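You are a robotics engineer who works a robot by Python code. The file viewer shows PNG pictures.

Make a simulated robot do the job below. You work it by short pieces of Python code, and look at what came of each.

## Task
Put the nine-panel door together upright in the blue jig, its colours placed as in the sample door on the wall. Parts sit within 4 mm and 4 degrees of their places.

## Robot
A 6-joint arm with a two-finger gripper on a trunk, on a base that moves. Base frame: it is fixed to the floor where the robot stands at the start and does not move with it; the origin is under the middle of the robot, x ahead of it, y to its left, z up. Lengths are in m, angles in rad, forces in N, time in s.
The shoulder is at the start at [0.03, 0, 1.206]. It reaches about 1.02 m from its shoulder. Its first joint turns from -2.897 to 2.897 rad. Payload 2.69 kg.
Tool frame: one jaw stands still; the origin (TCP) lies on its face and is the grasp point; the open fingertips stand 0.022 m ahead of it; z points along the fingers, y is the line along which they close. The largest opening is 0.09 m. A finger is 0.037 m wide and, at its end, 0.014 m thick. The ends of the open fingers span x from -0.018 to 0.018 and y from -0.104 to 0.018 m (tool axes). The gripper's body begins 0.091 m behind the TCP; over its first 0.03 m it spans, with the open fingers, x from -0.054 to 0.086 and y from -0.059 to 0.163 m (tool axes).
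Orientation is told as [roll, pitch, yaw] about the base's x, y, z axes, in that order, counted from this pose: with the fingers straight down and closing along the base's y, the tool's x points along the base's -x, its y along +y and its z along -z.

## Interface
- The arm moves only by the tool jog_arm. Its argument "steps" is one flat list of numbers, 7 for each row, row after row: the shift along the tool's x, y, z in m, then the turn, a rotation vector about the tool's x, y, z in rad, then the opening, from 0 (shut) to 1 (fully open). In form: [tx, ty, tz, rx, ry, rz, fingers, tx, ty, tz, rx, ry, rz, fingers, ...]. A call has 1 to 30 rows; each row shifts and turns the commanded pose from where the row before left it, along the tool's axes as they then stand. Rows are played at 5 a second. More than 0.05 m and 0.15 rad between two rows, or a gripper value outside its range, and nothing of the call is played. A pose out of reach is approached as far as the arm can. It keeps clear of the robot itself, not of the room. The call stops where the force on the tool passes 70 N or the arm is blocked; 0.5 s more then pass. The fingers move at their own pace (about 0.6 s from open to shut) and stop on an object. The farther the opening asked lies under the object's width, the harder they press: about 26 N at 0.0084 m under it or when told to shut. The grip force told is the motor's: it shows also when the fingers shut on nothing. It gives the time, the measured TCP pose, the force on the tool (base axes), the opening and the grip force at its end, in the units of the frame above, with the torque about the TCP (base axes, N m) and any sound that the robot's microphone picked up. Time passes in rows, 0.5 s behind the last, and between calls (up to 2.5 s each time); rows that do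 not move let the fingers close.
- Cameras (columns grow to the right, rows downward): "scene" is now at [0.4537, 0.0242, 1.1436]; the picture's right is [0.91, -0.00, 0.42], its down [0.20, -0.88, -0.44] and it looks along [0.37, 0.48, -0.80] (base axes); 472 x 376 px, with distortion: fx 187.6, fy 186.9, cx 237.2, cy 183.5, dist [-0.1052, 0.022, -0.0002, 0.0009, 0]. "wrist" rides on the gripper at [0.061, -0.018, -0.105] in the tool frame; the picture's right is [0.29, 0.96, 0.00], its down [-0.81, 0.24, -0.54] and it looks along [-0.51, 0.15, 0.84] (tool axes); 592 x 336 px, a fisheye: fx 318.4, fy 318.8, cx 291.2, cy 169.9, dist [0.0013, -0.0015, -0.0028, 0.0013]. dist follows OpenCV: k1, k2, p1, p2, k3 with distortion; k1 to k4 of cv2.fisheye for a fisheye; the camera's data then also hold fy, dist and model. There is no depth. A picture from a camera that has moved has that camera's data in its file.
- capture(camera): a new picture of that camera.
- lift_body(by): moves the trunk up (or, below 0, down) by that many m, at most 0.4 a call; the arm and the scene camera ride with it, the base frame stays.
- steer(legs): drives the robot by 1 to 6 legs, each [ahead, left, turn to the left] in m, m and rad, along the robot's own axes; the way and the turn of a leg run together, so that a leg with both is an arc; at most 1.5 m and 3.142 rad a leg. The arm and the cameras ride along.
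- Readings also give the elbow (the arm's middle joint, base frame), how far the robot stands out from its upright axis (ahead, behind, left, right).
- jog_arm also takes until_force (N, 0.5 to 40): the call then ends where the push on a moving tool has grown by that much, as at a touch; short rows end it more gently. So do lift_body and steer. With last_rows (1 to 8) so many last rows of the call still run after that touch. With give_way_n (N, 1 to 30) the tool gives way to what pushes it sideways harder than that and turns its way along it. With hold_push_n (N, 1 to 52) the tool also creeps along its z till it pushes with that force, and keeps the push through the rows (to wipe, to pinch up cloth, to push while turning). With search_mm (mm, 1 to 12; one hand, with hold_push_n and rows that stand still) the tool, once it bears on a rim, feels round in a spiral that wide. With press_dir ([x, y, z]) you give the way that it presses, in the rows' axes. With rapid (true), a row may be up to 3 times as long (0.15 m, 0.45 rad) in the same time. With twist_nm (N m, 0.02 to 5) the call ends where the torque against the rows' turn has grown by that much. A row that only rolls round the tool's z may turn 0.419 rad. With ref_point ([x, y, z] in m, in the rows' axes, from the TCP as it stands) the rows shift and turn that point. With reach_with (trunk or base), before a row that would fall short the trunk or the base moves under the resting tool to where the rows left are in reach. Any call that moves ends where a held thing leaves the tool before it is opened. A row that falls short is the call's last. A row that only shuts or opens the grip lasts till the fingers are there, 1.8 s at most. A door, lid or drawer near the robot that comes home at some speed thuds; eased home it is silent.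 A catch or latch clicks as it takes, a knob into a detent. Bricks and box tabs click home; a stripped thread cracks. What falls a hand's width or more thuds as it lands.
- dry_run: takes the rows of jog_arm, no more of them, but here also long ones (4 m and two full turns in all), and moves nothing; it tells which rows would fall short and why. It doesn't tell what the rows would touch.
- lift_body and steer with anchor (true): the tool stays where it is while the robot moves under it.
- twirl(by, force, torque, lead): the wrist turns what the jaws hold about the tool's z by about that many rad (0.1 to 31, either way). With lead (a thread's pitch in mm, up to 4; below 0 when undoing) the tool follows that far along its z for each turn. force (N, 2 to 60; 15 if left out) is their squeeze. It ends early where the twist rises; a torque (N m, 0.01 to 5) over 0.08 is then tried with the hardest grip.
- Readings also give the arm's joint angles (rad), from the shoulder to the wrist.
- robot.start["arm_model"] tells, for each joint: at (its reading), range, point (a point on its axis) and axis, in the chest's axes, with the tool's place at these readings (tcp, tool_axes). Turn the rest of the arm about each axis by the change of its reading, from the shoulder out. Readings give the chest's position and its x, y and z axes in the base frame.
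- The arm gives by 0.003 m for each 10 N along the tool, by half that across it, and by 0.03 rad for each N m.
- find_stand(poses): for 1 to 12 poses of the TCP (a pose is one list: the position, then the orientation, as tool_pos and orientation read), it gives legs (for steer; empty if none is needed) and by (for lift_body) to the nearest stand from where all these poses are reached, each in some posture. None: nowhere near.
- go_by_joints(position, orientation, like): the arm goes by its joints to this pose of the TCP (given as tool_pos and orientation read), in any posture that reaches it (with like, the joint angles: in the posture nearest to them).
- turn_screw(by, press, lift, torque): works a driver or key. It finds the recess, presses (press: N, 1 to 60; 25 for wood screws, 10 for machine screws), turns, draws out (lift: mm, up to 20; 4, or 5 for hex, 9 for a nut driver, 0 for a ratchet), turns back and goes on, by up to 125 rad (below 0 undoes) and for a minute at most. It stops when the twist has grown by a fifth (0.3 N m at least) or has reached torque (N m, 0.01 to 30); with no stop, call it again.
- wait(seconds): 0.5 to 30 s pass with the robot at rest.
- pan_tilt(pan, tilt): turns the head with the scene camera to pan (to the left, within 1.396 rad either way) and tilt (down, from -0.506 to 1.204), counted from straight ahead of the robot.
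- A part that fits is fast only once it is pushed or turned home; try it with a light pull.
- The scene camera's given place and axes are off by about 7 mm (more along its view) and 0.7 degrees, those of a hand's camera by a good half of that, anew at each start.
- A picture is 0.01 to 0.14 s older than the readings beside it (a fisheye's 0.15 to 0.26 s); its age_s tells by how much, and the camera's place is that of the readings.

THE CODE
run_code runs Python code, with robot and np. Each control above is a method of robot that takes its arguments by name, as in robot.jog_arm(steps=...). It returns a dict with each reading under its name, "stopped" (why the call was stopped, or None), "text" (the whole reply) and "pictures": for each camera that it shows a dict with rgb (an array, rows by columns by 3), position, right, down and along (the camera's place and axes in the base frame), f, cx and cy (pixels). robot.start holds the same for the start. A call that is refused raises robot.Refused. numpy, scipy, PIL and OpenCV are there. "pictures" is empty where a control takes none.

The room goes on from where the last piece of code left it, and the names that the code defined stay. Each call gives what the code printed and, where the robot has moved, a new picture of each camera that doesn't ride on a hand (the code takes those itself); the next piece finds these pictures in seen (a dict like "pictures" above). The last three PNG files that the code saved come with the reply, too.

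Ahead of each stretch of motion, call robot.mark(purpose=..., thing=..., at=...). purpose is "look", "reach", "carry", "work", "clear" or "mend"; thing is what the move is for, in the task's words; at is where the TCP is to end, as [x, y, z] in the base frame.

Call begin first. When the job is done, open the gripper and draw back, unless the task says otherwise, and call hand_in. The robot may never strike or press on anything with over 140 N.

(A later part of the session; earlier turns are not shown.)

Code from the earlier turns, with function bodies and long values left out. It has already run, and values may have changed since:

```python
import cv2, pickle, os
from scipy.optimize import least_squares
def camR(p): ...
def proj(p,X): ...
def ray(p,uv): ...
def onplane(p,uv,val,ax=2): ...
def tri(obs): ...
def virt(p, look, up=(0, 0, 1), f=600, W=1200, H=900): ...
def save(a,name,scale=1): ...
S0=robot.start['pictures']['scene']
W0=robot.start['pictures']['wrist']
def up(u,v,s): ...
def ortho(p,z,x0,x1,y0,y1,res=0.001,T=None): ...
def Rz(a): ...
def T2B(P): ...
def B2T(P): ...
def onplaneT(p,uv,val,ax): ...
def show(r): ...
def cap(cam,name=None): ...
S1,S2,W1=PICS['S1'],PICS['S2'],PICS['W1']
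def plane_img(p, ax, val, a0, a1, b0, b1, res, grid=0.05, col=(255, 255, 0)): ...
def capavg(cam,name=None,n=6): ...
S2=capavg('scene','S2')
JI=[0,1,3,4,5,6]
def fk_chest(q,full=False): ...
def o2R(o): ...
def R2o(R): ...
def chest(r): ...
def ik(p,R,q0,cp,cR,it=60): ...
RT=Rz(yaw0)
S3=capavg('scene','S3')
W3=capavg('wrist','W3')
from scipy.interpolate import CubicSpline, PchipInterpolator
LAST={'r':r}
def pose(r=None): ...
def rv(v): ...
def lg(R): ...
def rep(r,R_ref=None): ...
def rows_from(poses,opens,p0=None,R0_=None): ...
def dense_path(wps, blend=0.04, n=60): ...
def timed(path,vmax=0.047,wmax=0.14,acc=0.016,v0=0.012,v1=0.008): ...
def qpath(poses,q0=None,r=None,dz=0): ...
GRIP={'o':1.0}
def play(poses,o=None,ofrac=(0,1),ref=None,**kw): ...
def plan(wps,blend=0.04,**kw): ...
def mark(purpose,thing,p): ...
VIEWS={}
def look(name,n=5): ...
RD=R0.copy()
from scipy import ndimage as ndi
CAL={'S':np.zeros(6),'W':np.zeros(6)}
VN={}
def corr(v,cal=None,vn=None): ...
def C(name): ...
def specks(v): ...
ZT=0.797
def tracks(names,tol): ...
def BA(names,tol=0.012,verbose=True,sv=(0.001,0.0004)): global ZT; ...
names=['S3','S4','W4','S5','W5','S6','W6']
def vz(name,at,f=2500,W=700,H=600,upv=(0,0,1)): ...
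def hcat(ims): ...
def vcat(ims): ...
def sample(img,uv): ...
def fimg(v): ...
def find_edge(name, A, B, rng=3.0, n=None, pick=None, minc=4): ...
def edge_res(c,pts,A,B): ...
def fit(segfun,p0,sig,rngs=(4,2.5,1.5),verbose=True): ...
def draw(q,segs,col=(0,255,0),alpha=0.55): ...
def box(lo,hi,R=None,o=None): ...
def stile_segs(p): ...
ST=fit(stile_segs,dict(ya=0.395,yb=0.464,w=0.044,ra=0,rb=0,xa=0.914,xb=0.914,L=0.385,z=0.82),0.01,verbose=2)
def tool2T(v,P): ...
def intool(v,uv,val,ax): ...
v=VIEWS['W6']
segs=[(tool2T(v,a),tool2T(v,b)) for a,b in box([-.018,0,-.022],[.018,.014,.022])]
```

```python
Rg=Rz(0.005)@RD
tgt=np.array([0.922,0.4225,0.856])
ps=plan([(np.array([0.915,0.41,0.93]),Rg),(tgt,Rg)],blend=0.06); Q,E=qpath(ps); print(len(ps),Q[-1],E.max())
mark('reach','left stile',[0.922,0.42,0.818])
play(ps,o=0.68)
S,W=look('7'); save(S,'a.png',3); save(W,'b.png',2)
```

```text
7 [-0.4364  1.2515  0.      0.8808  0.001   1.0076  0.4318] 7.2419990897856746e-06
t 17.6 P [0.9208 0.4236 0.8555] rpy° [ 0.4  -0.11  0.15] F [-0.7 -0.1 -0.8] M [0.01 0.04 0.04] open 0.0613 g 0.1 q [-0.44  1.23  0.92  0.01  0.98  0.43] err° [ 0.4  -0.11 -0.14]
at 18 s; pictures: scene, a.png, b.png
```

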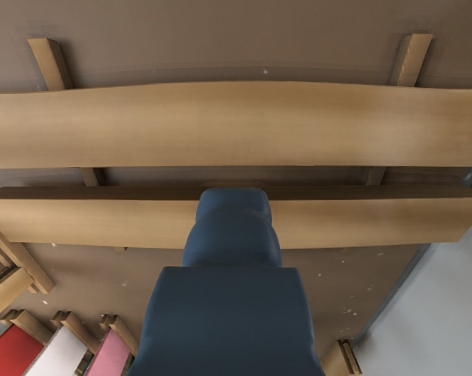

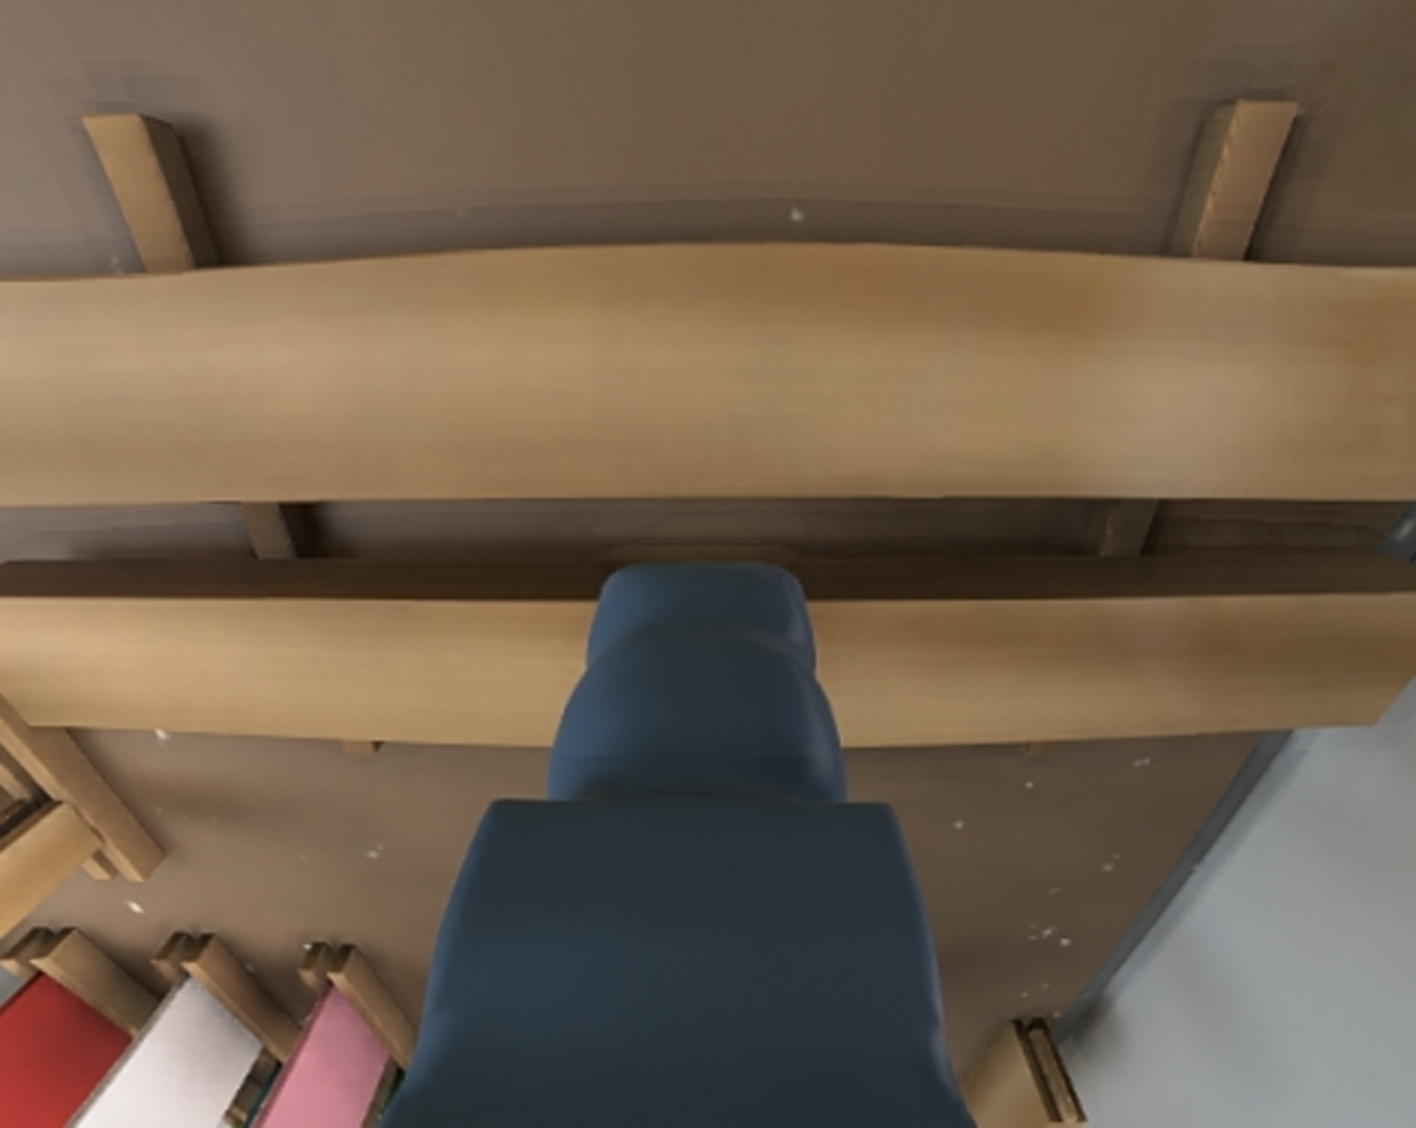

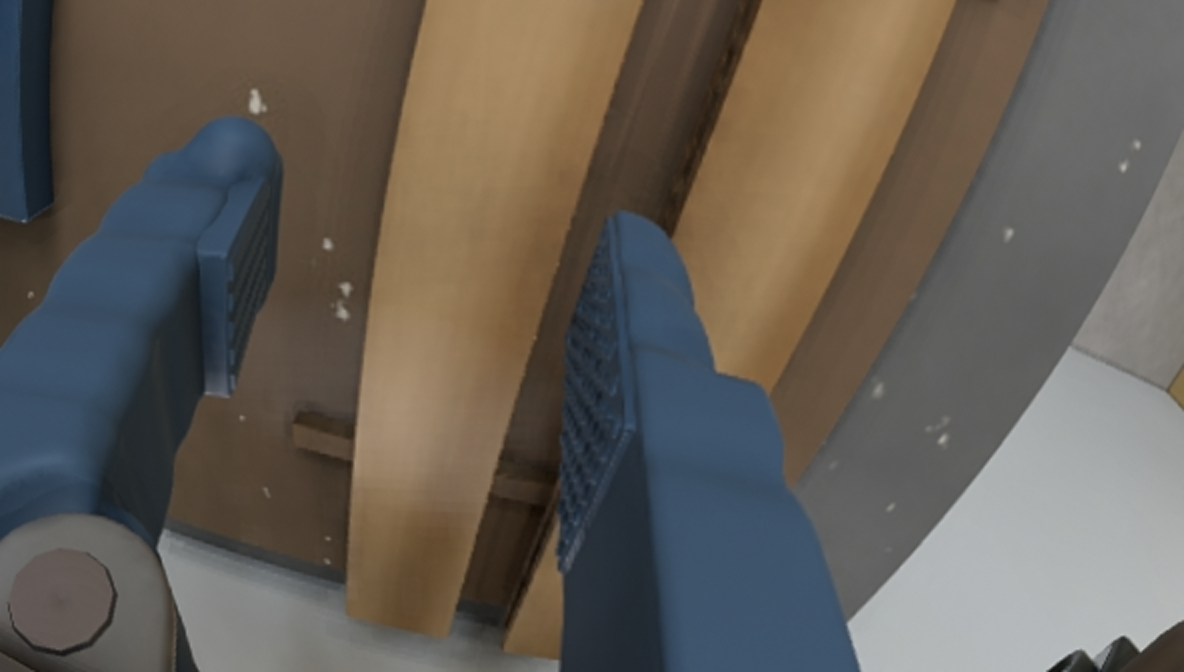

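```python
Rw0=None
for n in ['W4','W5','W6','W7']:
    v=VIEWS[n]; Rw=v['tR'].T@RT.T@camR(v).T
    if Rw0 is None: Rw0=Rw
    print(n,((B2T(v['position'])-v['tp'])@v['tR']).round(4),np.degrees(lg(Rw@Rw0.T)).round(2))
for n in ['S4','S5','S6','S7']:
    v=VIEWS[n]; Rw=v['tR'].T@RT.T@camR(v).T
    if n=='S4': Rw0=Rw
    print(n,((B2T(v['position'])-v['tp'])@v['tR']).round(4),np.degrees(lg(Rw@Rw0.T)).round(2))
names=['S3','S4','W4','S5','W5','S6','W6','S7','W7']
SP=BA(names,0.004)
def stile_segs2(p):
    out=[]
    for k in 'ab':
        y=lambda x,s:p['y'+k]+s*p['w']/2+(x-0.915)*p['r'+k]
        for s in(-1,1):
            out.append(([0.76,y(.76,s),p['z']],[0.88,y(.88,s),p['z']],['S7','W6']+(['S6'] if k=='a' else [])))
            out.append(([0.96,y(.96,s),p['z']],[1.07,y(1.07,s),p['z']],['S7']+(['S6','W7'] if k=='a' else [])))
            out.append(([0.84,y(.84,s),p['z']],[0.895,y(.895,s),p['z']],['W7']))
    y=lambda x,s:p['ya']+s*p['w']/2+(x-0.915)*p['ra']
    out.append(([0.82,y(.82,1),p['z']-p['t']],[0.88,y(.88,1),p['z']-p['t']],['S7']))
    return out
ST2=fit(stile_segs2,dict(ya=0.396,yb=0.465,w=0.045,ra=0,rb=0,z=0.818,t=0.019),0.01,verbose=2)
```

```text
W4 [ 0.0612 -0.0192 -0.1061] [0. 0. 0.]
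W5 [ 0.0604 -0.0183 -0.1054] [ 0.11 -0.11 -0.24]
W6 [ 0.0615 -0.0193 -0.1049] [-0.11 -0.02 -0.14]
W7 [ 0.0615 -0.0184 -0.1053] [-0.04 -0.11 -0.4 ]
S4 [ 0.0005  0.0641 -0.065 ] [0. 0. 0.]
S5 [-0.0012  0.0649 -0.0646] [ 0.03 -0.04 -0.  ]
S6 [ 0.0005  0.0651 -0.0644] [-0.15  0.03 -0.06]
S7 [ 0.0003  0.0653 -0.0647] [-0.14  0.01 -0.17]
S [ 3.5 -8.8 -0.2  1.7  1.7  3.4] [1.1 1.1 1.  1.6 1.7 0.7]
W [-1.5  3.   1.3  0.2 -1.4  2.7] [1.3 1.1 1.1 1.8 1.4 0.8]
ZT 0.7889936590752769 0.001086961656454328 37
S3 12 med px 0.06 [-0.1 -1.1 -0.2  0.2 -0.   0.1]
S4 5 med px 0.06 [-0.  -0.  -0.1  0.  -0.   0. ]
W4 18 med px 0.11 [-0.5 -0.6  1.2  0.1 -0.2 -0. ]
S5 8 med px 0.09 [ 0.3  0.4 -0.4 -0.   0.  -0.1]
W5 11 med px 0.06 [ 0.5 -0.5 -2.   0.3 -0.   0.1]
S6 20 med px 0.06 [ 0.3 -0.3 -0.5 -0.1  0.   0. ]
W6 16 med px 0.08 [-0.2  0.7  1.9 -0.3  0.5 -0.4]
S7 6 med px 0.05 [-0.2  0.3 -0.1 -0.1 -0.   0. ]
W7 10 med px 0.09 [ 0.3  0.5 -1.1 -0.  -0.3  0.2]
ya=0.3972(0.0)  yb=0.4661(0.0)  w=0.0446(0.1)  ra=0.0059(0.5)  rb=0.0050(0.7)  z=0.8171(0.1)  t=0.0202(0.6)
0S7:-0.2/12 | 0W6:0.1/11 | 0S6:0.1/10 | 1S7:-0.1/12 | 1S6:0.1/8 | 1W7:0.1/11 | 2W7:0.0/4 | 3S7:-0.2/12 | 3W6:-0.3/12 | 3S6:0.1/11 | 4S7:-0.1/12 | 4S6:0.1/10 | 4W7:-0.0/11 | 5W7:0.2/7 | 6S7:-0.0/11 | 6W6:-0.1/11 | 7S7:-0.1/12 | 8W7:0.1/8 | 9S7:0.8/7 | 9W6:-0.5/10 | 10S7:0.1/9 | 11W7:-0.2/10 | 12S7:-0.0/1
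at 18 s; pictures: none, as the robot has not moved
```

```python
CMD={'p':pose()[0],'R':pose()[1]}
def blend_cmd(r,p,R,k=0.4):
    pm,Rm=pose(r)
    if r['stopped']: CMD['p'],CMD['R']=pm,Rm
    else: CMD['p']=p+k*(pm-p); CMD['R']=R@rv(k*lg(R.T@Rm))
def cmd(): return CMD['p'].copy(),CMD['R'].copy()
def play(poses,o=None,ofrac=(0,1),k=0.4,opens=None,**kw):
    o0=GRIP['o']; o1=o0 if o is None else o; N=len(poses)
    if opens is None:
        fr=np.clip(((np.arange(N)+1)/N-ofrac[0])/max(ofrac[1]-ofrac[0],1e-6),0,1); opens=o0+(o1-o0)*fr
    st=rows_from(poses,opens,*cmd())
    nc=int(np.ceil(N/30)); per=int(np.ceil(N/nc))
    for i in range(0,N,per):
        r=robot.jog_arm(steps=st[7*i:7*(i+per)],**kw); j=min(i+per,N)-1; rep(r,poses[j][1])
        print('   dP mm',((pose(r)[0]-poses[j][0])*1e3).round(1))
        if r['stopped']: break
    blend_cmd(r,*poses[j],k=k)
    GRIP['o']=opens[j]
    return r
def plan(wps,blend=0.04,**kw): return timed(dense_path([cmd()]+list(wps),blend),**kw)
def line(p,R=None,n=3):
    p0,R0_=cmd(); R=R0_ if R is None else R; p=np.array(p,float)
    return [(p0+(p-p0)*t,R0_@rv(lg(R0_.T@R)*t)) for t in np.linspace(0,1,n+1)[1:]]
def grip(o,n=1,**kw): 
    return play([cmd()]*n,opens=[o]*n,k=0,**kw)
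Rg=Rz(0.0055)@RD
ps=plan([(np.array([0.922,0.423,0.828]),Rg),(np.array([0.922,0.4212,0.8185]),Rg)],blend=0.005,vmax=0.01,wmax=0.05,v0=0.008,v1=0.004)
r=play(ps,until_force=5)
S,W=look('8',3); save(hcat([cv2.resize(S['rgb'],None,fx=1.5,fy=1.5),cv2.resize(W['rgb'],None,fx=1.5,fy=1.5)]),'a.png')
```

```text
t 19.5 P [0.9208 0.4211 0.8184] rpy° [-0.17  0.    0.6 ] F [ 1.1 -0.2 -0.1] M [-0.01 -0.01  0.  ] open 0.0613 g 0.0 q [-0.44  1.3   0.88 -0.    0.96  0.43] err° [-0.17 -0.    0.29]  
   dP mm [-1.2 -0.1 -0.1]
at 20 s; pictures: scene, a.png
```

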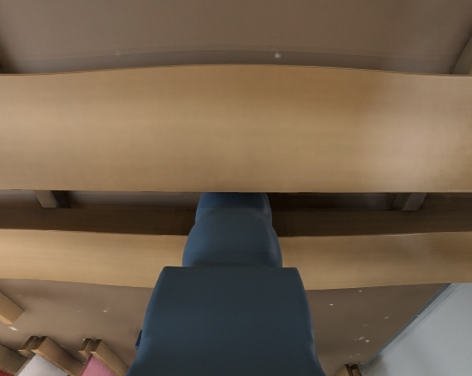

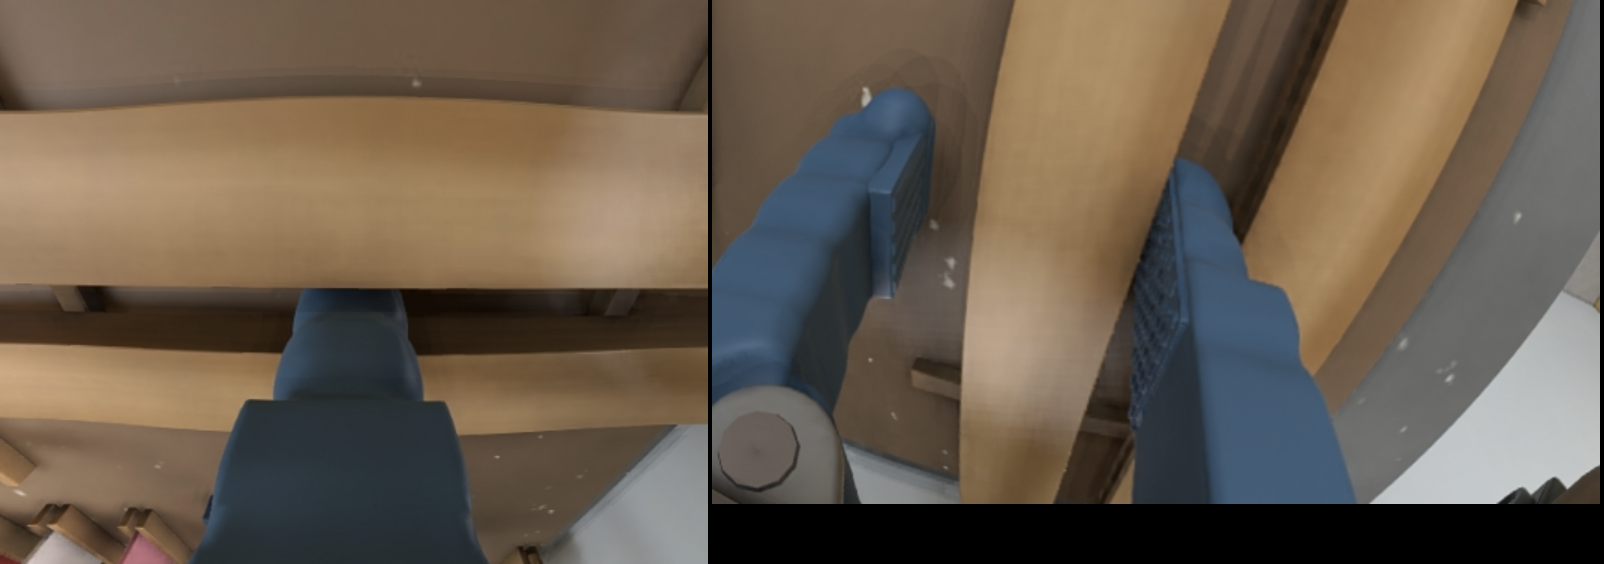

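```python
r=play([cmd()]*3,opens=[0.55,0.45,0.3],k=0)
S,W=look('9',3); save(hcat([cv2.resize(S['rgb'],None,fx=1.5,fy=1.5),cv2.resize(W['rgb'],None,fx=1.5,fy=1.5)]),'a.png')
```

```text
t 20.9 P [0.9223 0.4195 0.8181] rpy° [-0.23  0.17  0.66] F [-0.4  1.1 -0.1] M [ 0.09 -0.06  0.05] open 0.0433 g 25.3 q [-0.44  1.3   0.87 -0.    0.97  0.43] err° [-0.16  0.17  0.23]  ['mean force: [-0.23, -0.24, 0.07]']
   dP mm [ 0.8 -1.7 -0.4]
at 21 s; pictures: scene, a.png
```

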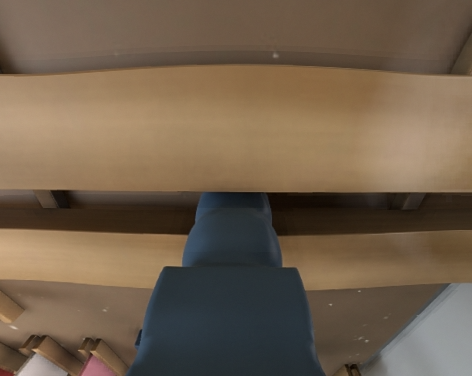

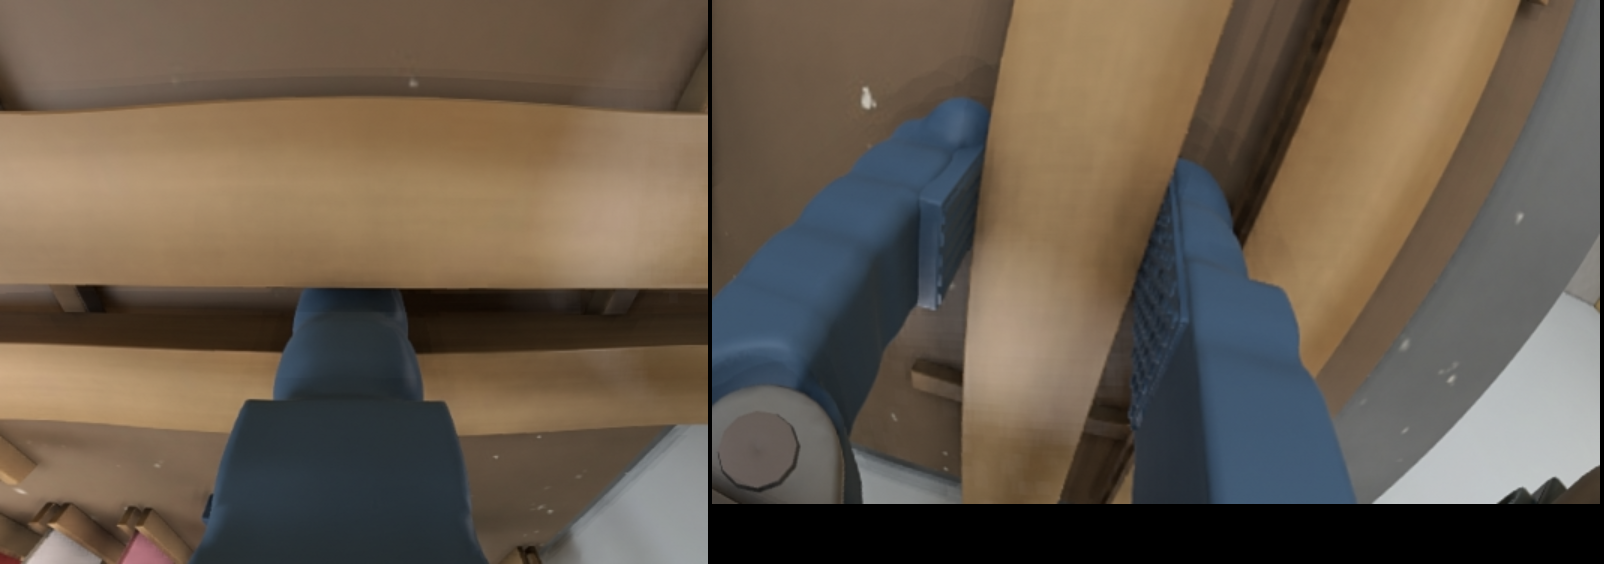

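```python
for nm,v in (('S0',S0),('S1',S1),('S2',S2),('W0',W0),('W1',W1)):
    v['cam']=nm[0]; v['name']=nm; VIEWS[nm]=v
X,e=tri([(C('W4'),up(222,575,2)),(C('S4'),up(1330,690,3)),(C('S1'),up(1137,642,3)),(C('S2'),up(753,684,3))]); print(B2T(X),e)
X,e=tri([(C('W4'),up(230,610,2)),(C('S4'),up(1372,716,3)),(C('S1'),up(1160,642,3)),(C('S2'),up(776,684,3))]); print(B2T(X),e)
X,e=tri([(C('W4'),up(251,481,2)),(C('S4'),up(1232,623,3)),(C('S1'),up(1070,686,3)),(C('S2'),up(697,714,3))]); print('sample BL',B2T(X),e)
def JP(p,x,y,z): return np.array([p['x0']+x-y*p['a'],p['y0']+y+x*p['a'],z])
def jig_segs(p):
    o=[]; h=p['h']; w=p['wo']; zt=p['zt']; J=lambda *a:JP(p,*a)
    # left post outer: top edges, vertical edges
    o.append((J(-w+.003,h+p['t'],zt),J(w-.003,h+p['t'],zt),['W6','S3']))
    o.append((J(w,h+p['t'],0.83),J(w,h+p['t'],zt-.005),['W6','S6']))
    o.append((J(-w,h+p['t'],0.82),J(-w,h+p['t'],zt-.005),['W6']))
    o.append((J(w,h-.02,zt),J(w,h+.008,zt),['S6','S3']))
    o.append((J(-.007,h,zt),J(.007,h,zt),['S3']))
    # right post
    o.append((J(-w+.003,-h-p['t'],zt),J(w-.003,-h-p['t'],zt),['S5','W5','S4','W4']))
    o.append((J(w,-h+.022,zt),J(w,-h-.008,zt),['S5','W5','S4']))
    o.append((J(-w,-h-p['t'],0.83),J(-w,-h-p['t'],zt-.005),['S5','W5','S4','W4']))
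    o.append((J(-.007,-h,zt),J(.007,-h,zt),['S5','W5','S4','W4']))
    # base plate
    b=p['b']; zb=p['zb']
    o.append((J(-b+.005,p['hb'],zb),J(b-.005,p['hb'],zb),['W6','S3']))
    o.append((J(-b+.005,-p['hb'],zb),J(-.025,-p['hb'],zb),['S5','W5','S4','W4']))
    o.append((J(b,.06,zb),J(b,.12,zb),['W6','S4','S3']))
    o.append((J(b,-.12,zb),J(b,-.02,zb),['S4','W4']))
    return o
JG=fit(jig_segs,dict(x0=0.888,y0=0.041,a=0.005,h=0.174,wo=0.018,t=0.01,zt=0.936,b=0.075,zb=0.80,hb=0.20),0.004,rngs=(2.5,2,1.5),verbose=2)
save(vcat([hcat([draw(vz('W6',[0.888,0.21,0.88],f=900,W=500,H=500),jig_segs(JG)),draw(vz('S6',[0.888,0.21,0.88],f=800,W=500,H=500),jig_segs(JG)),draw(vz('S3',[0.888,0.21,0.88],f=1600,W=500,H=500),jig_segs(JG))]),
 hcat([draw(vz(n,[0.888,-0.13,0.88],f=f,W=500,H=500),jig_segs(JG)) for n,f in (('S5',900),('W5',1000),('W4',1700))])]),'a.png')
```

```text
[ 1.0927 -0.2234  1.0601] [array([ 3.9, -7.7]), array([2., 1.]), array([ 2.3, -0.6]), array([1.7, 0.3])]
[ 1.1209 -0.2284  1.0742] [array([ -3.4, -11.7]), array([ 5.5, -1.5]), array([ 3.1, -2.7]), array([ 0.8, -0.2])]
sample BL [ 1.1299 -0.2521  0.9347] [array([0. , 1.1]), array([-0.3,  0.2]), array([0. , 0.2]), array([-0.4, -0.1])]
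x0=0.8887(0.4)  y0=0.0417(0.2)  a=0.0072(1.7)  h=0.1723(0.8)  wo=0.0181(0.2)  t=0.0101(0.8)  zt=0.9357(0.4)  b=0.0787(0.6)  zb=0.7992(1.0)  hb=0.1987(0.2)
0W6:0.2/4 | 0S3:-0.5/1 | 1W6:-0.3/6 | 1S6:1.3/5 | 2W6:0.0/5 | 3S6:0.1/2 | 3S3:0.1/1 | 4S3:0.0/1 | 5S5:-0.1/2 | 5W5:-0.0/1 | 5S4:0.1/1 | 5W4:0.1/1 | 6S5:0.1/2 | 6W5:0.5/1 | 6S4:0.1/1 | 9W6:-0.4/11 | 9S3:0.7/6 | 10S5:-0.3/1 | 10W5:0.2/2 | 10S4:0.7/1 | 10W4:-0.3/2 | 11S4:-0.0/2 | 11S3:-0.3/2 | 12S4:-0.1/3 | 12W4:0.2/4
at 21 s; pictures: a.png
```

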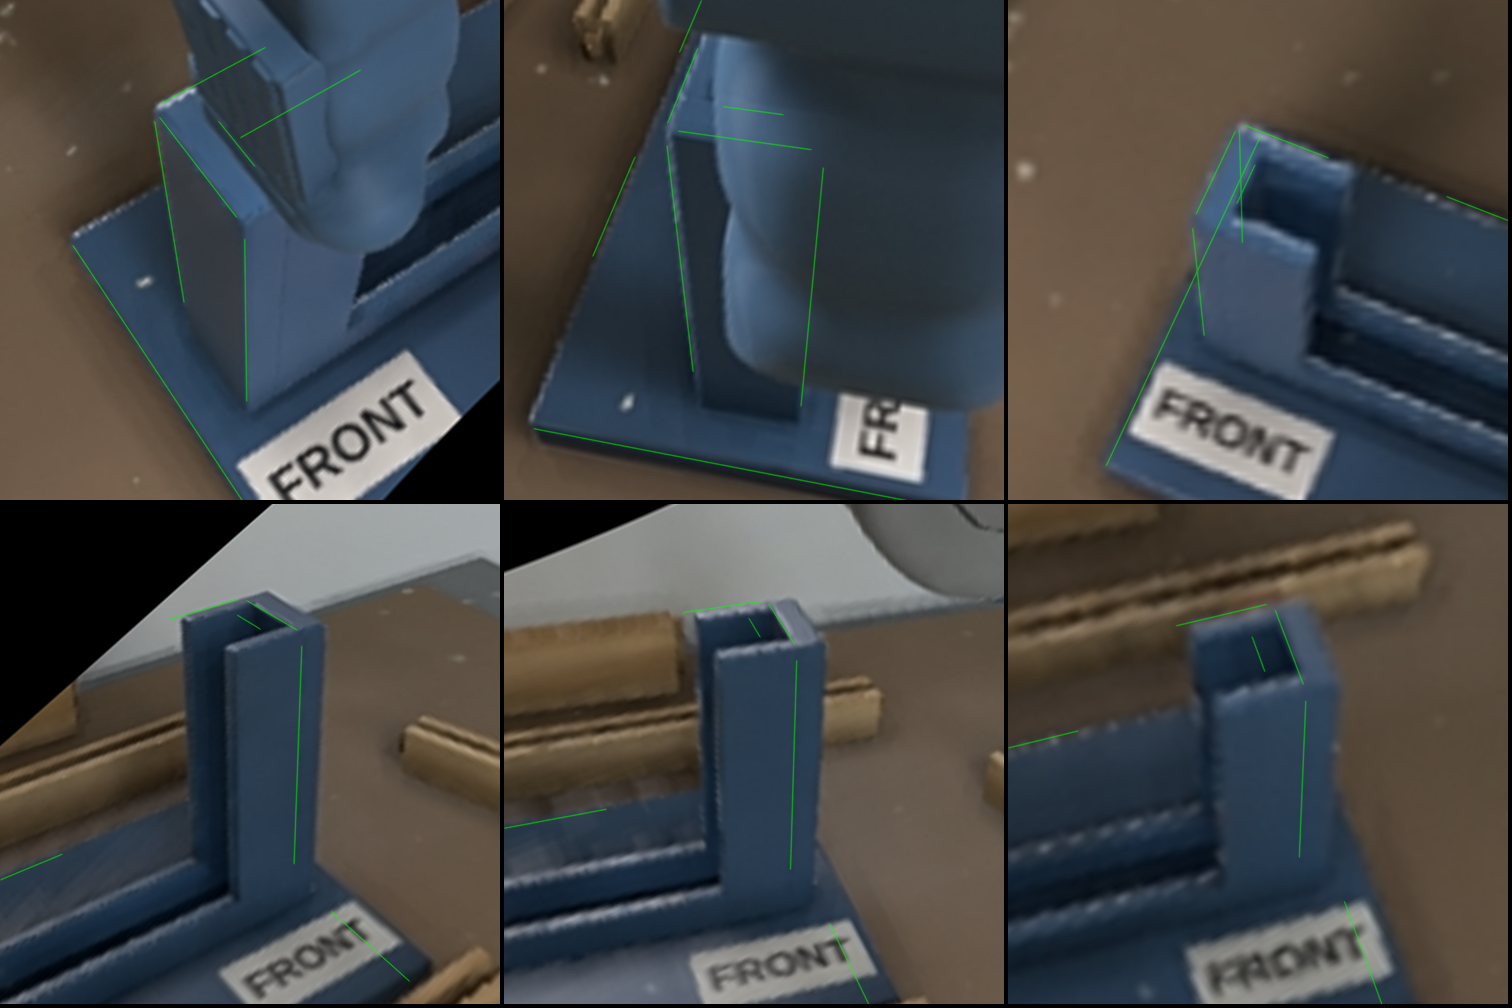

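```python
JG=fit(jig_segs,dict(x0=0.8887,y0=0.0365,a=0.007,h=0.1775,wo=0.018,t=0.01,zt=0.936,b=0.079,zb=0.801,hb=0.2025),0.004,rngs=(2.5,2,1.5),verbose=2)
save(vcat([hcat([draw(vz('W6',[0.888,0.21,0.88],f=900,W=500,H=500),jig_segs(JG)),draw(vz('S6',[0.888,0.21,0.88],f=800,W=500,H=500),jig_segs(JG)),draw(vz('S3',[0.888,0.21,0.88],f=1600,W=500,H=500),jig_segs(JG))]),
 hcat([draw(vz(n,[0.888,-0.13,0.88],f=f,W=500,H=500),jig_segs(JG)) for n,f in (('S5',900),('W5',1000),('W4',1700))])]),'a.png')
save(hcat([vz(n,[0.888,-0.135,0.93],f=f,W=500,H=500) for n,f in (('S5',2600),('W5',3000),('W4',4500))]),'b.png')
# collision model
def boxpts(lo,hi,st=0.008):
    g=[np.linspace(a,b,max(2,int(np.ceil((b-a)/st))+1)) for a,b in zip(lo,hi)]
    P=np.stack(np.meshgrid(*g,indexing='ij'),-1).reshape(-1,3)
    return P[(np.isclose(P,lo)|np.isclose(P,hi)).any(1)]
HAND={'body':boxpts([-.054,-.059,-.15],[.086,.06,-.091]),'wrist':boxpts([-.055,-.055,-.29],[.055,.055,-.15],0.012),
      'head':boxpts([-.045,.04,-.19],[.045,.15,-.05],0.012),'fing':np.vstack([boxpts([-.018,0,-.04],[.018,.016,.022],.006),boxpts([-.02,-.05,-.091],[.02,.03,-.04],.008)])}
OBS={'table':([.53,-.57,.7],[1.13,.6,.789]),'wall':([1.14,-2,0],[1.3,2,2.5]),'sill':([1.085,-.24,1.03],[1.2,1.6,1.10]),'sample':([1.125,-.6,.93],[1.2,-.25,1.4]),
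     'postL':([.869,.184,.79],[.907,.225,.937]),'postR':([.871,-.152,.79],[.909,-.111,.937]),'jigbase':([.808,-.168,.79],[.968,.24,.822]),
     'stileB':([.722,.443,.79],[1.108,.49,.818]),'munt1':([.578,.28,.79],[.60,.49,.89]),'munt2':([.66,.28,.79],[.682,.49,.89]),
     'pan1':([.585,-.105,.79],[.595,.19,.885]),'pan2':([.66,-.105,.79],[.67,.19,.885]),'pan3':([.735,-.105,.79],[.745,.19,.885])}
def clear(poses,held=None,skip=(),show=0.03):
    out={}; parts=dict(HAND)
    if held is not None: parts['held']=held
    p0=cmd(); pp=[]
    for a,b in zip([p0]+list(poses[:-1]),poses):
        for t in (1/3,2/3,1): pp.append((a[0]+(b[0]-a[0])*t,a[1]@rv(lg(a[1].T@b[1])*t)))
    for i,(p,R) in enumerate(pp):
        for k,P in parts.items():
            Wp=p+P@R.T
            for o,(lo,hi) in OBS.items():
                if o in skip: continue
                d=np.linalg.norm(np.maximum(0,np.maximum(np.array(lo)-Wp,Wp-np.array(hi))),axis=1).min()
                if d<out.get((k,o),(9,))[0]: out[(k,o)]=(d,i//3)
    print('clear:',', '.join('%s/%s %.0fmm@%d'%(k[0],k[1],v[0]*1e3,v[1]) for k,v in sorted(out.items(),key=lambda t:t[1][0]) if v[0]<show))
RH=Rz(0.007)@np.array([[0,0,1.],[0,1,0],[-1,0,0]])
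stile_pts=boxpts([-.186,-.045,0],[.2,0,.021])
def pitchR(a,yaw=0): return Rz(yaw)@rv([0,-a,0])@RD
p0,_=cmd()
wps=[(p0+[-0.003,-0.002,0.07],Rg,0.04),(np.array([0.87,0.36,1.03]),pitchR(0.35,0.25),0.1),(np.array([0.87,0.27,1.13]),pitchR(1.0,0.2),0.1),(np.array([0.878,0.209,1.155]),RH)]
ps=plan(wps); Q,E=qpath(ps); print(len(ps),E.max()); print(Q[:,JI].round(2)); clear(ps,stile_pts)
```

```text
x0=0.8884(0.3)  y0=0.0365(0.2)  a=0.0057(1.2)  h=0.1769(0.3)  wo=0.0181(0.1)  t=0.0108(0.3)  zt=0.9360(0.3)  b=0.0806(0.6)  zb=0.7969(1.0)  hb=0.2036(0.2)
0W6:0.3/4 | 0S3:-0.5/1 | 1W6:-0.3/6 | 1S6:1.2/5 | 2W6:0.1/5 | 3S6:0.2/2 | 3S3:0.1/1 | 4S3:-0.2/1 | 5S5:0.1/2 | 5W5:0.2/1 | 5S4:-0.3/1 | 5W4:0.2/1 | 6S5:0.0/2 | 6W5:0.5/2 | 6S4:0.8/1 | 7S5:-0.2/6 | 7W5:0.1/6 | 7S4:-0.1/2 | 7W4:0.1/3 | 8S5:-0.3/1 | 8W5:-0.0/1 | 8S4:0.0/1 | 8W4:0.0/1 | 9W6:-0.5/11 | 9S3:0.5/6 | 10S5:1.4/1 | 10W5:0.1/3 | 10S4:-0.1/1 | 10W4:-0.7/2 | 11S4:-0.1/2 | 11S3:-0.4/2 | 12S4:-0.1/3 | 12W4:0.2/4
16 0.020777966040031275
[[-0.43  1.27  0.89  0.    0.98  0.43]
 [-0.43  1.2   0.95 -0.    0.99  0.42]
 [-0.43  1.06  1.12 -0.02  0.9   0.39]
 [-0.42  0.9   1.33 -0.05  0.75  0.35]
 [-0.41  0.76  1.52 -0.09  0.6   0.31]
 [-0.4   0.63  1.68 -0.15  0.43  0.31]
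 [-0.37  0.54  1.82 -0.28  0.27  0.39]
 [-0.35  0.47  1.93 -0.76  0.11  0.86]
 [-0.32  0.41  2.03 -2.44  0.13  2.52]
 [-0.3   0.38  2.11 -2.83  0.3   2.9 ]
 [-0.28  0.37  2.18 -2.86  0.48  2.99]
 [-0.27  0.39  2.23 -2.86  0.68  3.  ]
 [-0.26  0.43  2.27 -2.86  0.88  3.  ]
 [-0.25  0.47  2.29 -2.86  1.07  3.  ]
 [-0.25  0.51  2.29 -2.86  1.2   3.  ]
 [-0.24  0.53  2.29 -2.86  1.26  3.  ]]
clear: fing/stileB 6mm@0, held/postL 11mm@13, held/sill 13mm@4, fing/table 14mm@0, held/table 15mm@0, held/stileB 21mm@0, held/munt2 24mm@3
at 21 s; pictures: a.png, b.png
```

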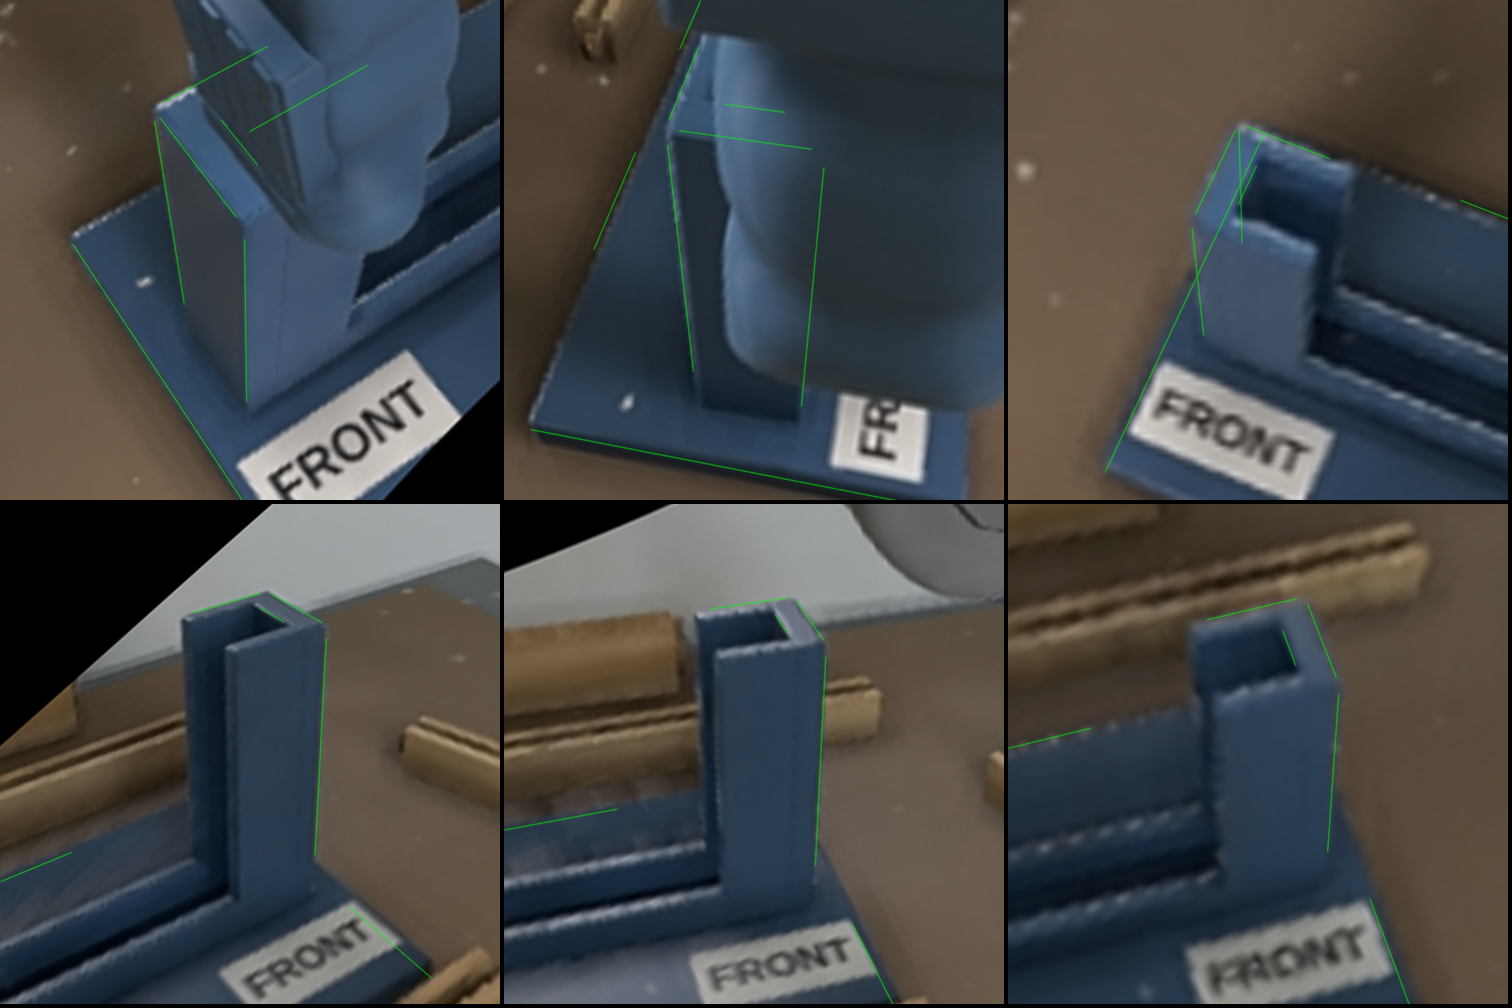

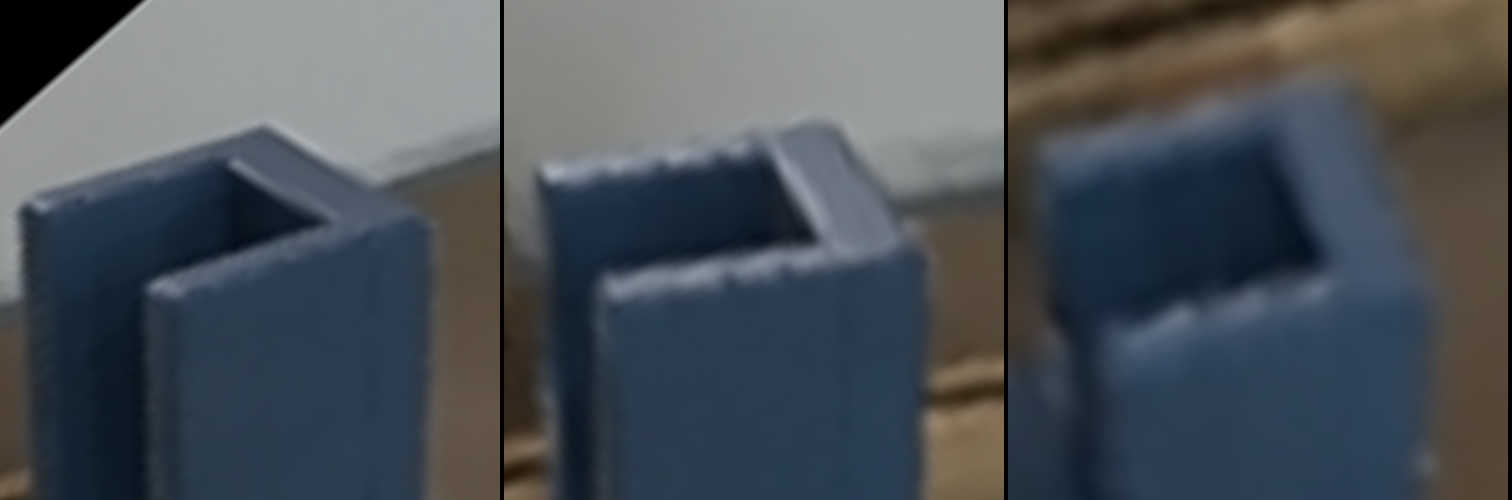

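```python
def fkT(q,r=None):
    cp,cR=chest(r or LAST['r']); p,R=fk_chest(q); return B2T(cp+cR@p),RT.T@cR@R
def ikT(p,R,q0,dz=0):
    cp,cR=chest(LAST['r']); return ik(T2B(p),RT@R,q0,cp+[0,0,dz],cR,it=200)
def qnow(): return np.array(LAST['r']['joint angles'])
def jpath(Qs,n=200):
    Qs=np.array(Qs); Ps=[fkT(q) for q in Qs]
    d=[max(np.linalg.norm(b[0]-a[0]),np.linalg.norm(lg(a[1].T@b[1]))/3) for a,b in zip(Ps[:-1],Ps[1:])]; s=np.r_[0,np.cumsum(d)]
    f=PchipInterpolator(s,Qs); return [fkT(q) for q in f(np.linspace(0,s[-1],n))]
p0,R0c=cmd()
qs,_=ikT(p0,R0c,qnow())
qa,_=ikT(p0+[-0.004,-0.001,0.05],Rg,qs)
qb,_=ikT(np.array([0.88,0.39,0.945]),pitchR(0.05,0.08),qa)
qx,_=ikT(np.array([0.83,0.32,1.08]),pitchR(0.45,0.3),qb); print(qx[JI])
qx[4]=0; qx[5]=0; qx[6]=0.25; print(fkT(qx)[0],np.degrees(R2o(fkT(qx)[1])))
RH=Rz(0.0057)@np.array([[0,0,1.],[0,1,0],[-1,0,0]])
qc,e=ikT(np.array([0.877,0.209,1.158]),RH,np.array([-0.24,0.53,0,2.29,0,-1.2,0])); print(qc[JI],e)
path=jpath([qs,qa,qb,qx,qc]); ps=timed(path); Q,E=qpath(ps); print(len(ps),E.max()); print(np.c_[Q[:,JI],[p for p,_ in ps]].round(2)); clear(ps,stile_pts,show=0.05)
print(robot.dry_run(steps=rows_from(ps,[0.3]*len(ps),*cmd()))['text'])
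```

```text
[-0.3557  0.4325  1.8897 -0.0644  0.3684  0.1117]
[0.8938 0.3498 1.1314] [ 14.6511 -44.9798   0.0506]
[-0.2432  0.5265  2.2919  0.2509 -1.2587 -0.0766] 6.953091112954577e-08
17 9.895106485766669e-06
[[-0.43  1.28  0.88  0.    0.99  0.43  0.92  0.42  0.84]
 [-0.43  1.2   0.94  0.    1.    0.43  0.92  0.42  0.87]
 [-0.43  1.07  1.11 -0.01  0.95  0.4   0.9   0.41  0.91]
 [-0.42  0.92  1.3  -0.02  0.86  0.35  0.88  0.39  0.95]
 [-0.41  0.79  1.45 -0.02  0.73  0.33  0.87  0.38  0.99]
 [-0.4   0.67  1.56 -0.02  0.6   0.31  0.88  0.37  1.03]
 [-0.39  0.58  1.65 -0.01  0.46  0.3   0.88  0.37  1.07]
 [-0.38  0.51  1.73 -0.01  0.32  0.29  0.89  0.37  1.1 ]
 [-0.37  0.45  1.82 -0.01  0.16  0.27  0.89  0.36  1.13]
 [-0.35  0.43  1.92  0.   -0.06  0.24  0.89  0.35  1.13]
 [-0.33  0.43  2.02  0.03 -0.3   0.19  0.89  0.33  1.13]
 [-0.31  0.44  2.09  0.07 -0.51  0.14  0.89  0.31  1.13]
 [-0.29  0.45  2.16  0.11 -0.72  0.08  0.89  0.29  1.14]
 [-0.28  0.47  2.21  0.16 -0.91  0.03  0.89  0.26  1.14]
 [-0.26  0.5   2.25  0.21 -1.08 -0.02  0.89  0.24  1.15]
 [-0.25  0.52  2.28  0.24 -1.2  -0.06  0.88  0.22  1.16]
 [-0.24  0.53  2.29  0.25 -1.26 -0.08  0.88  0.21  1.16]]
clear: fing/stileB 5mm@0, held/postL 6mm@14, fing/table 14mm@0, held/munt2 14mm@3, held/table 15mm@0, held/sill 19mm@6, held/stileB 20mm@0, held/wall 32mm@0
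every row is in reach
at 21 s; pictures: scene
```

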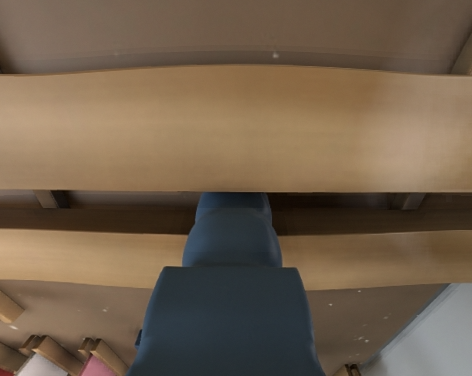

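```python
qb,_=ikT(np.array([0.902,0.405,0.945]),pitchR(0.0,0.05),qa)
qb2,_=ikT(np.array([0.85,0.37,1.02]),pitchR(0.25,0.2),qb)
qx,_=ikT(np.array([0.80,0.31,1.09]),pitchR(0.45,0.3),qb); qx[4]=0; qx[5]=0; qx[6]=0.25
qy,_=ikT(np.array([0.868,0.25,1.175]),pitchR(1.33,0.08),qc)
qc,e=ikT(np.array([0.877,0.209,1.16]),RH,qc)
path=jpath([qs,qa,qb,qb2,qx,qy,qc]); ps=timed(path,vmax=0.038,wmax=0.115,acc=0.01,v0=0.008); Q,E=qpath(ps); print(len(ps),E.max(),np.abs(np.diff(Q,axis=0)).max(0)); clear(ps,stile_pts,show=0.05)
d=robot.dry_run(steps=rows_from(ps,[0.3]*len(ps),*cmd()))['text']; print(d)
if d.startswith('every row') and E.max()<1e-3:
    mark('carry','left stile',[0.878,0.213,1.0])
    play(ps)
    S,W=look('10',3); save(W,'a.png',2)
```

```text
22 2.1985419057810016e-05 [0.0205 0.1298 0.     0.1961 0.0844 0.195  0.1143]
clear: fing/stileB 6mm@0, fing/table 12mm@0, held/table 13mm@0, held/stileB 20mm@0, held/postL 23mm@21, held/munt2 29mm@3, held/sill 30mm@6, held/wall 32mm@0
every row is in reach
t 26.7 P [0.877  0.2084 1.1613] rpy° [ 28.07 -89.95 -27.53] F [ 0.3  0.4 -2.4] M [0.08 0.   0.03] open 0.0433 g 25.6 q [-0.25  0.52  2.3   0.25 -1.25 -0.08] err° [0.02 0.04 0.22]  
   dP mm [ 0.  -0.6  1.3]
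at 27 s; pictures: scene, a.png
```

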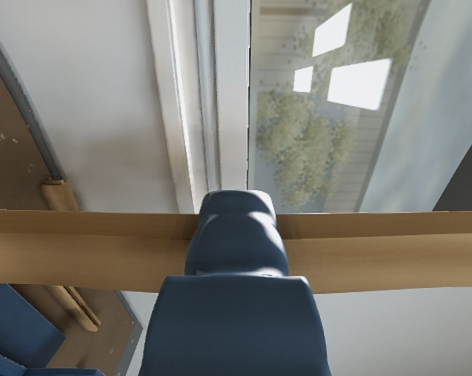

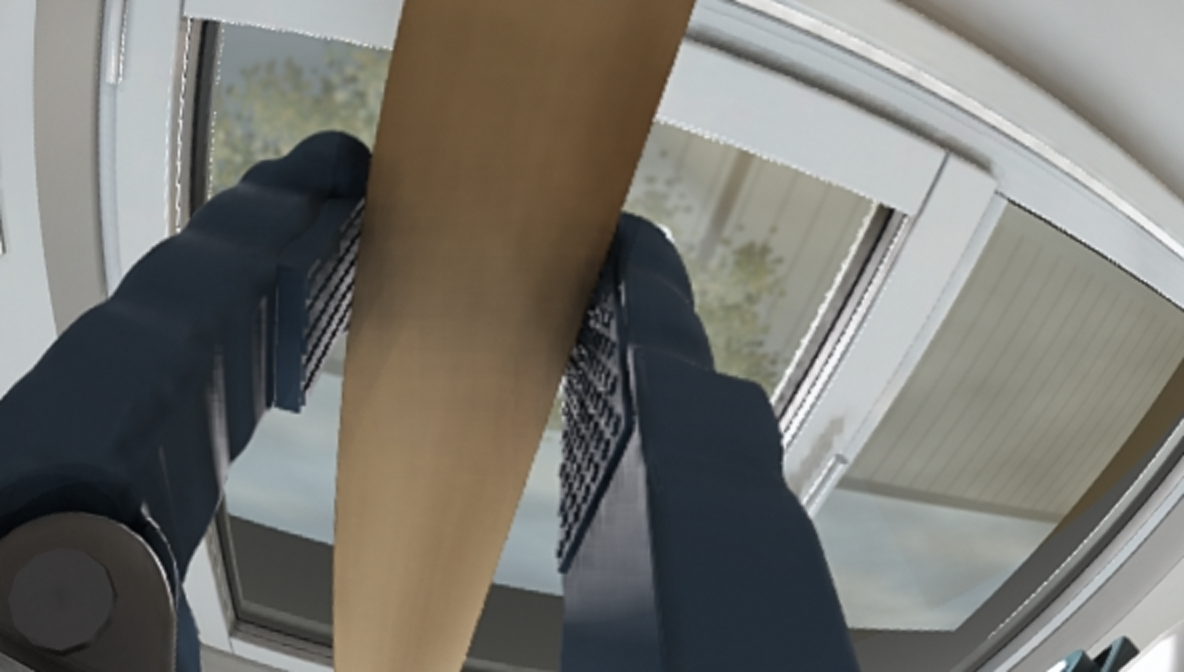

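```python
print(LAST['r']['head pan, tilt'])
rep(robot.pan_tilt(pan=0.9,tilt=0.4)); print(LAST['r']['head pan, tilt'])
S,W=look('11',5); save(S,'a.png',3)
```

```text
[-0.002, 0.497]
t 28.3 P [0.8772 0.2084 1.1612] rpy° [ 23.49 -89.9  -23.  ] F [ 0.5  1.  -2.5] M [0.07 0.03 0.  ] open 0.0433 g 25.7 q [-0.25  0.52  2.3   0.25 -1.25 -0.08]   
[0.899, 0.398]
at 28 s; pictures: scene, a.png
```

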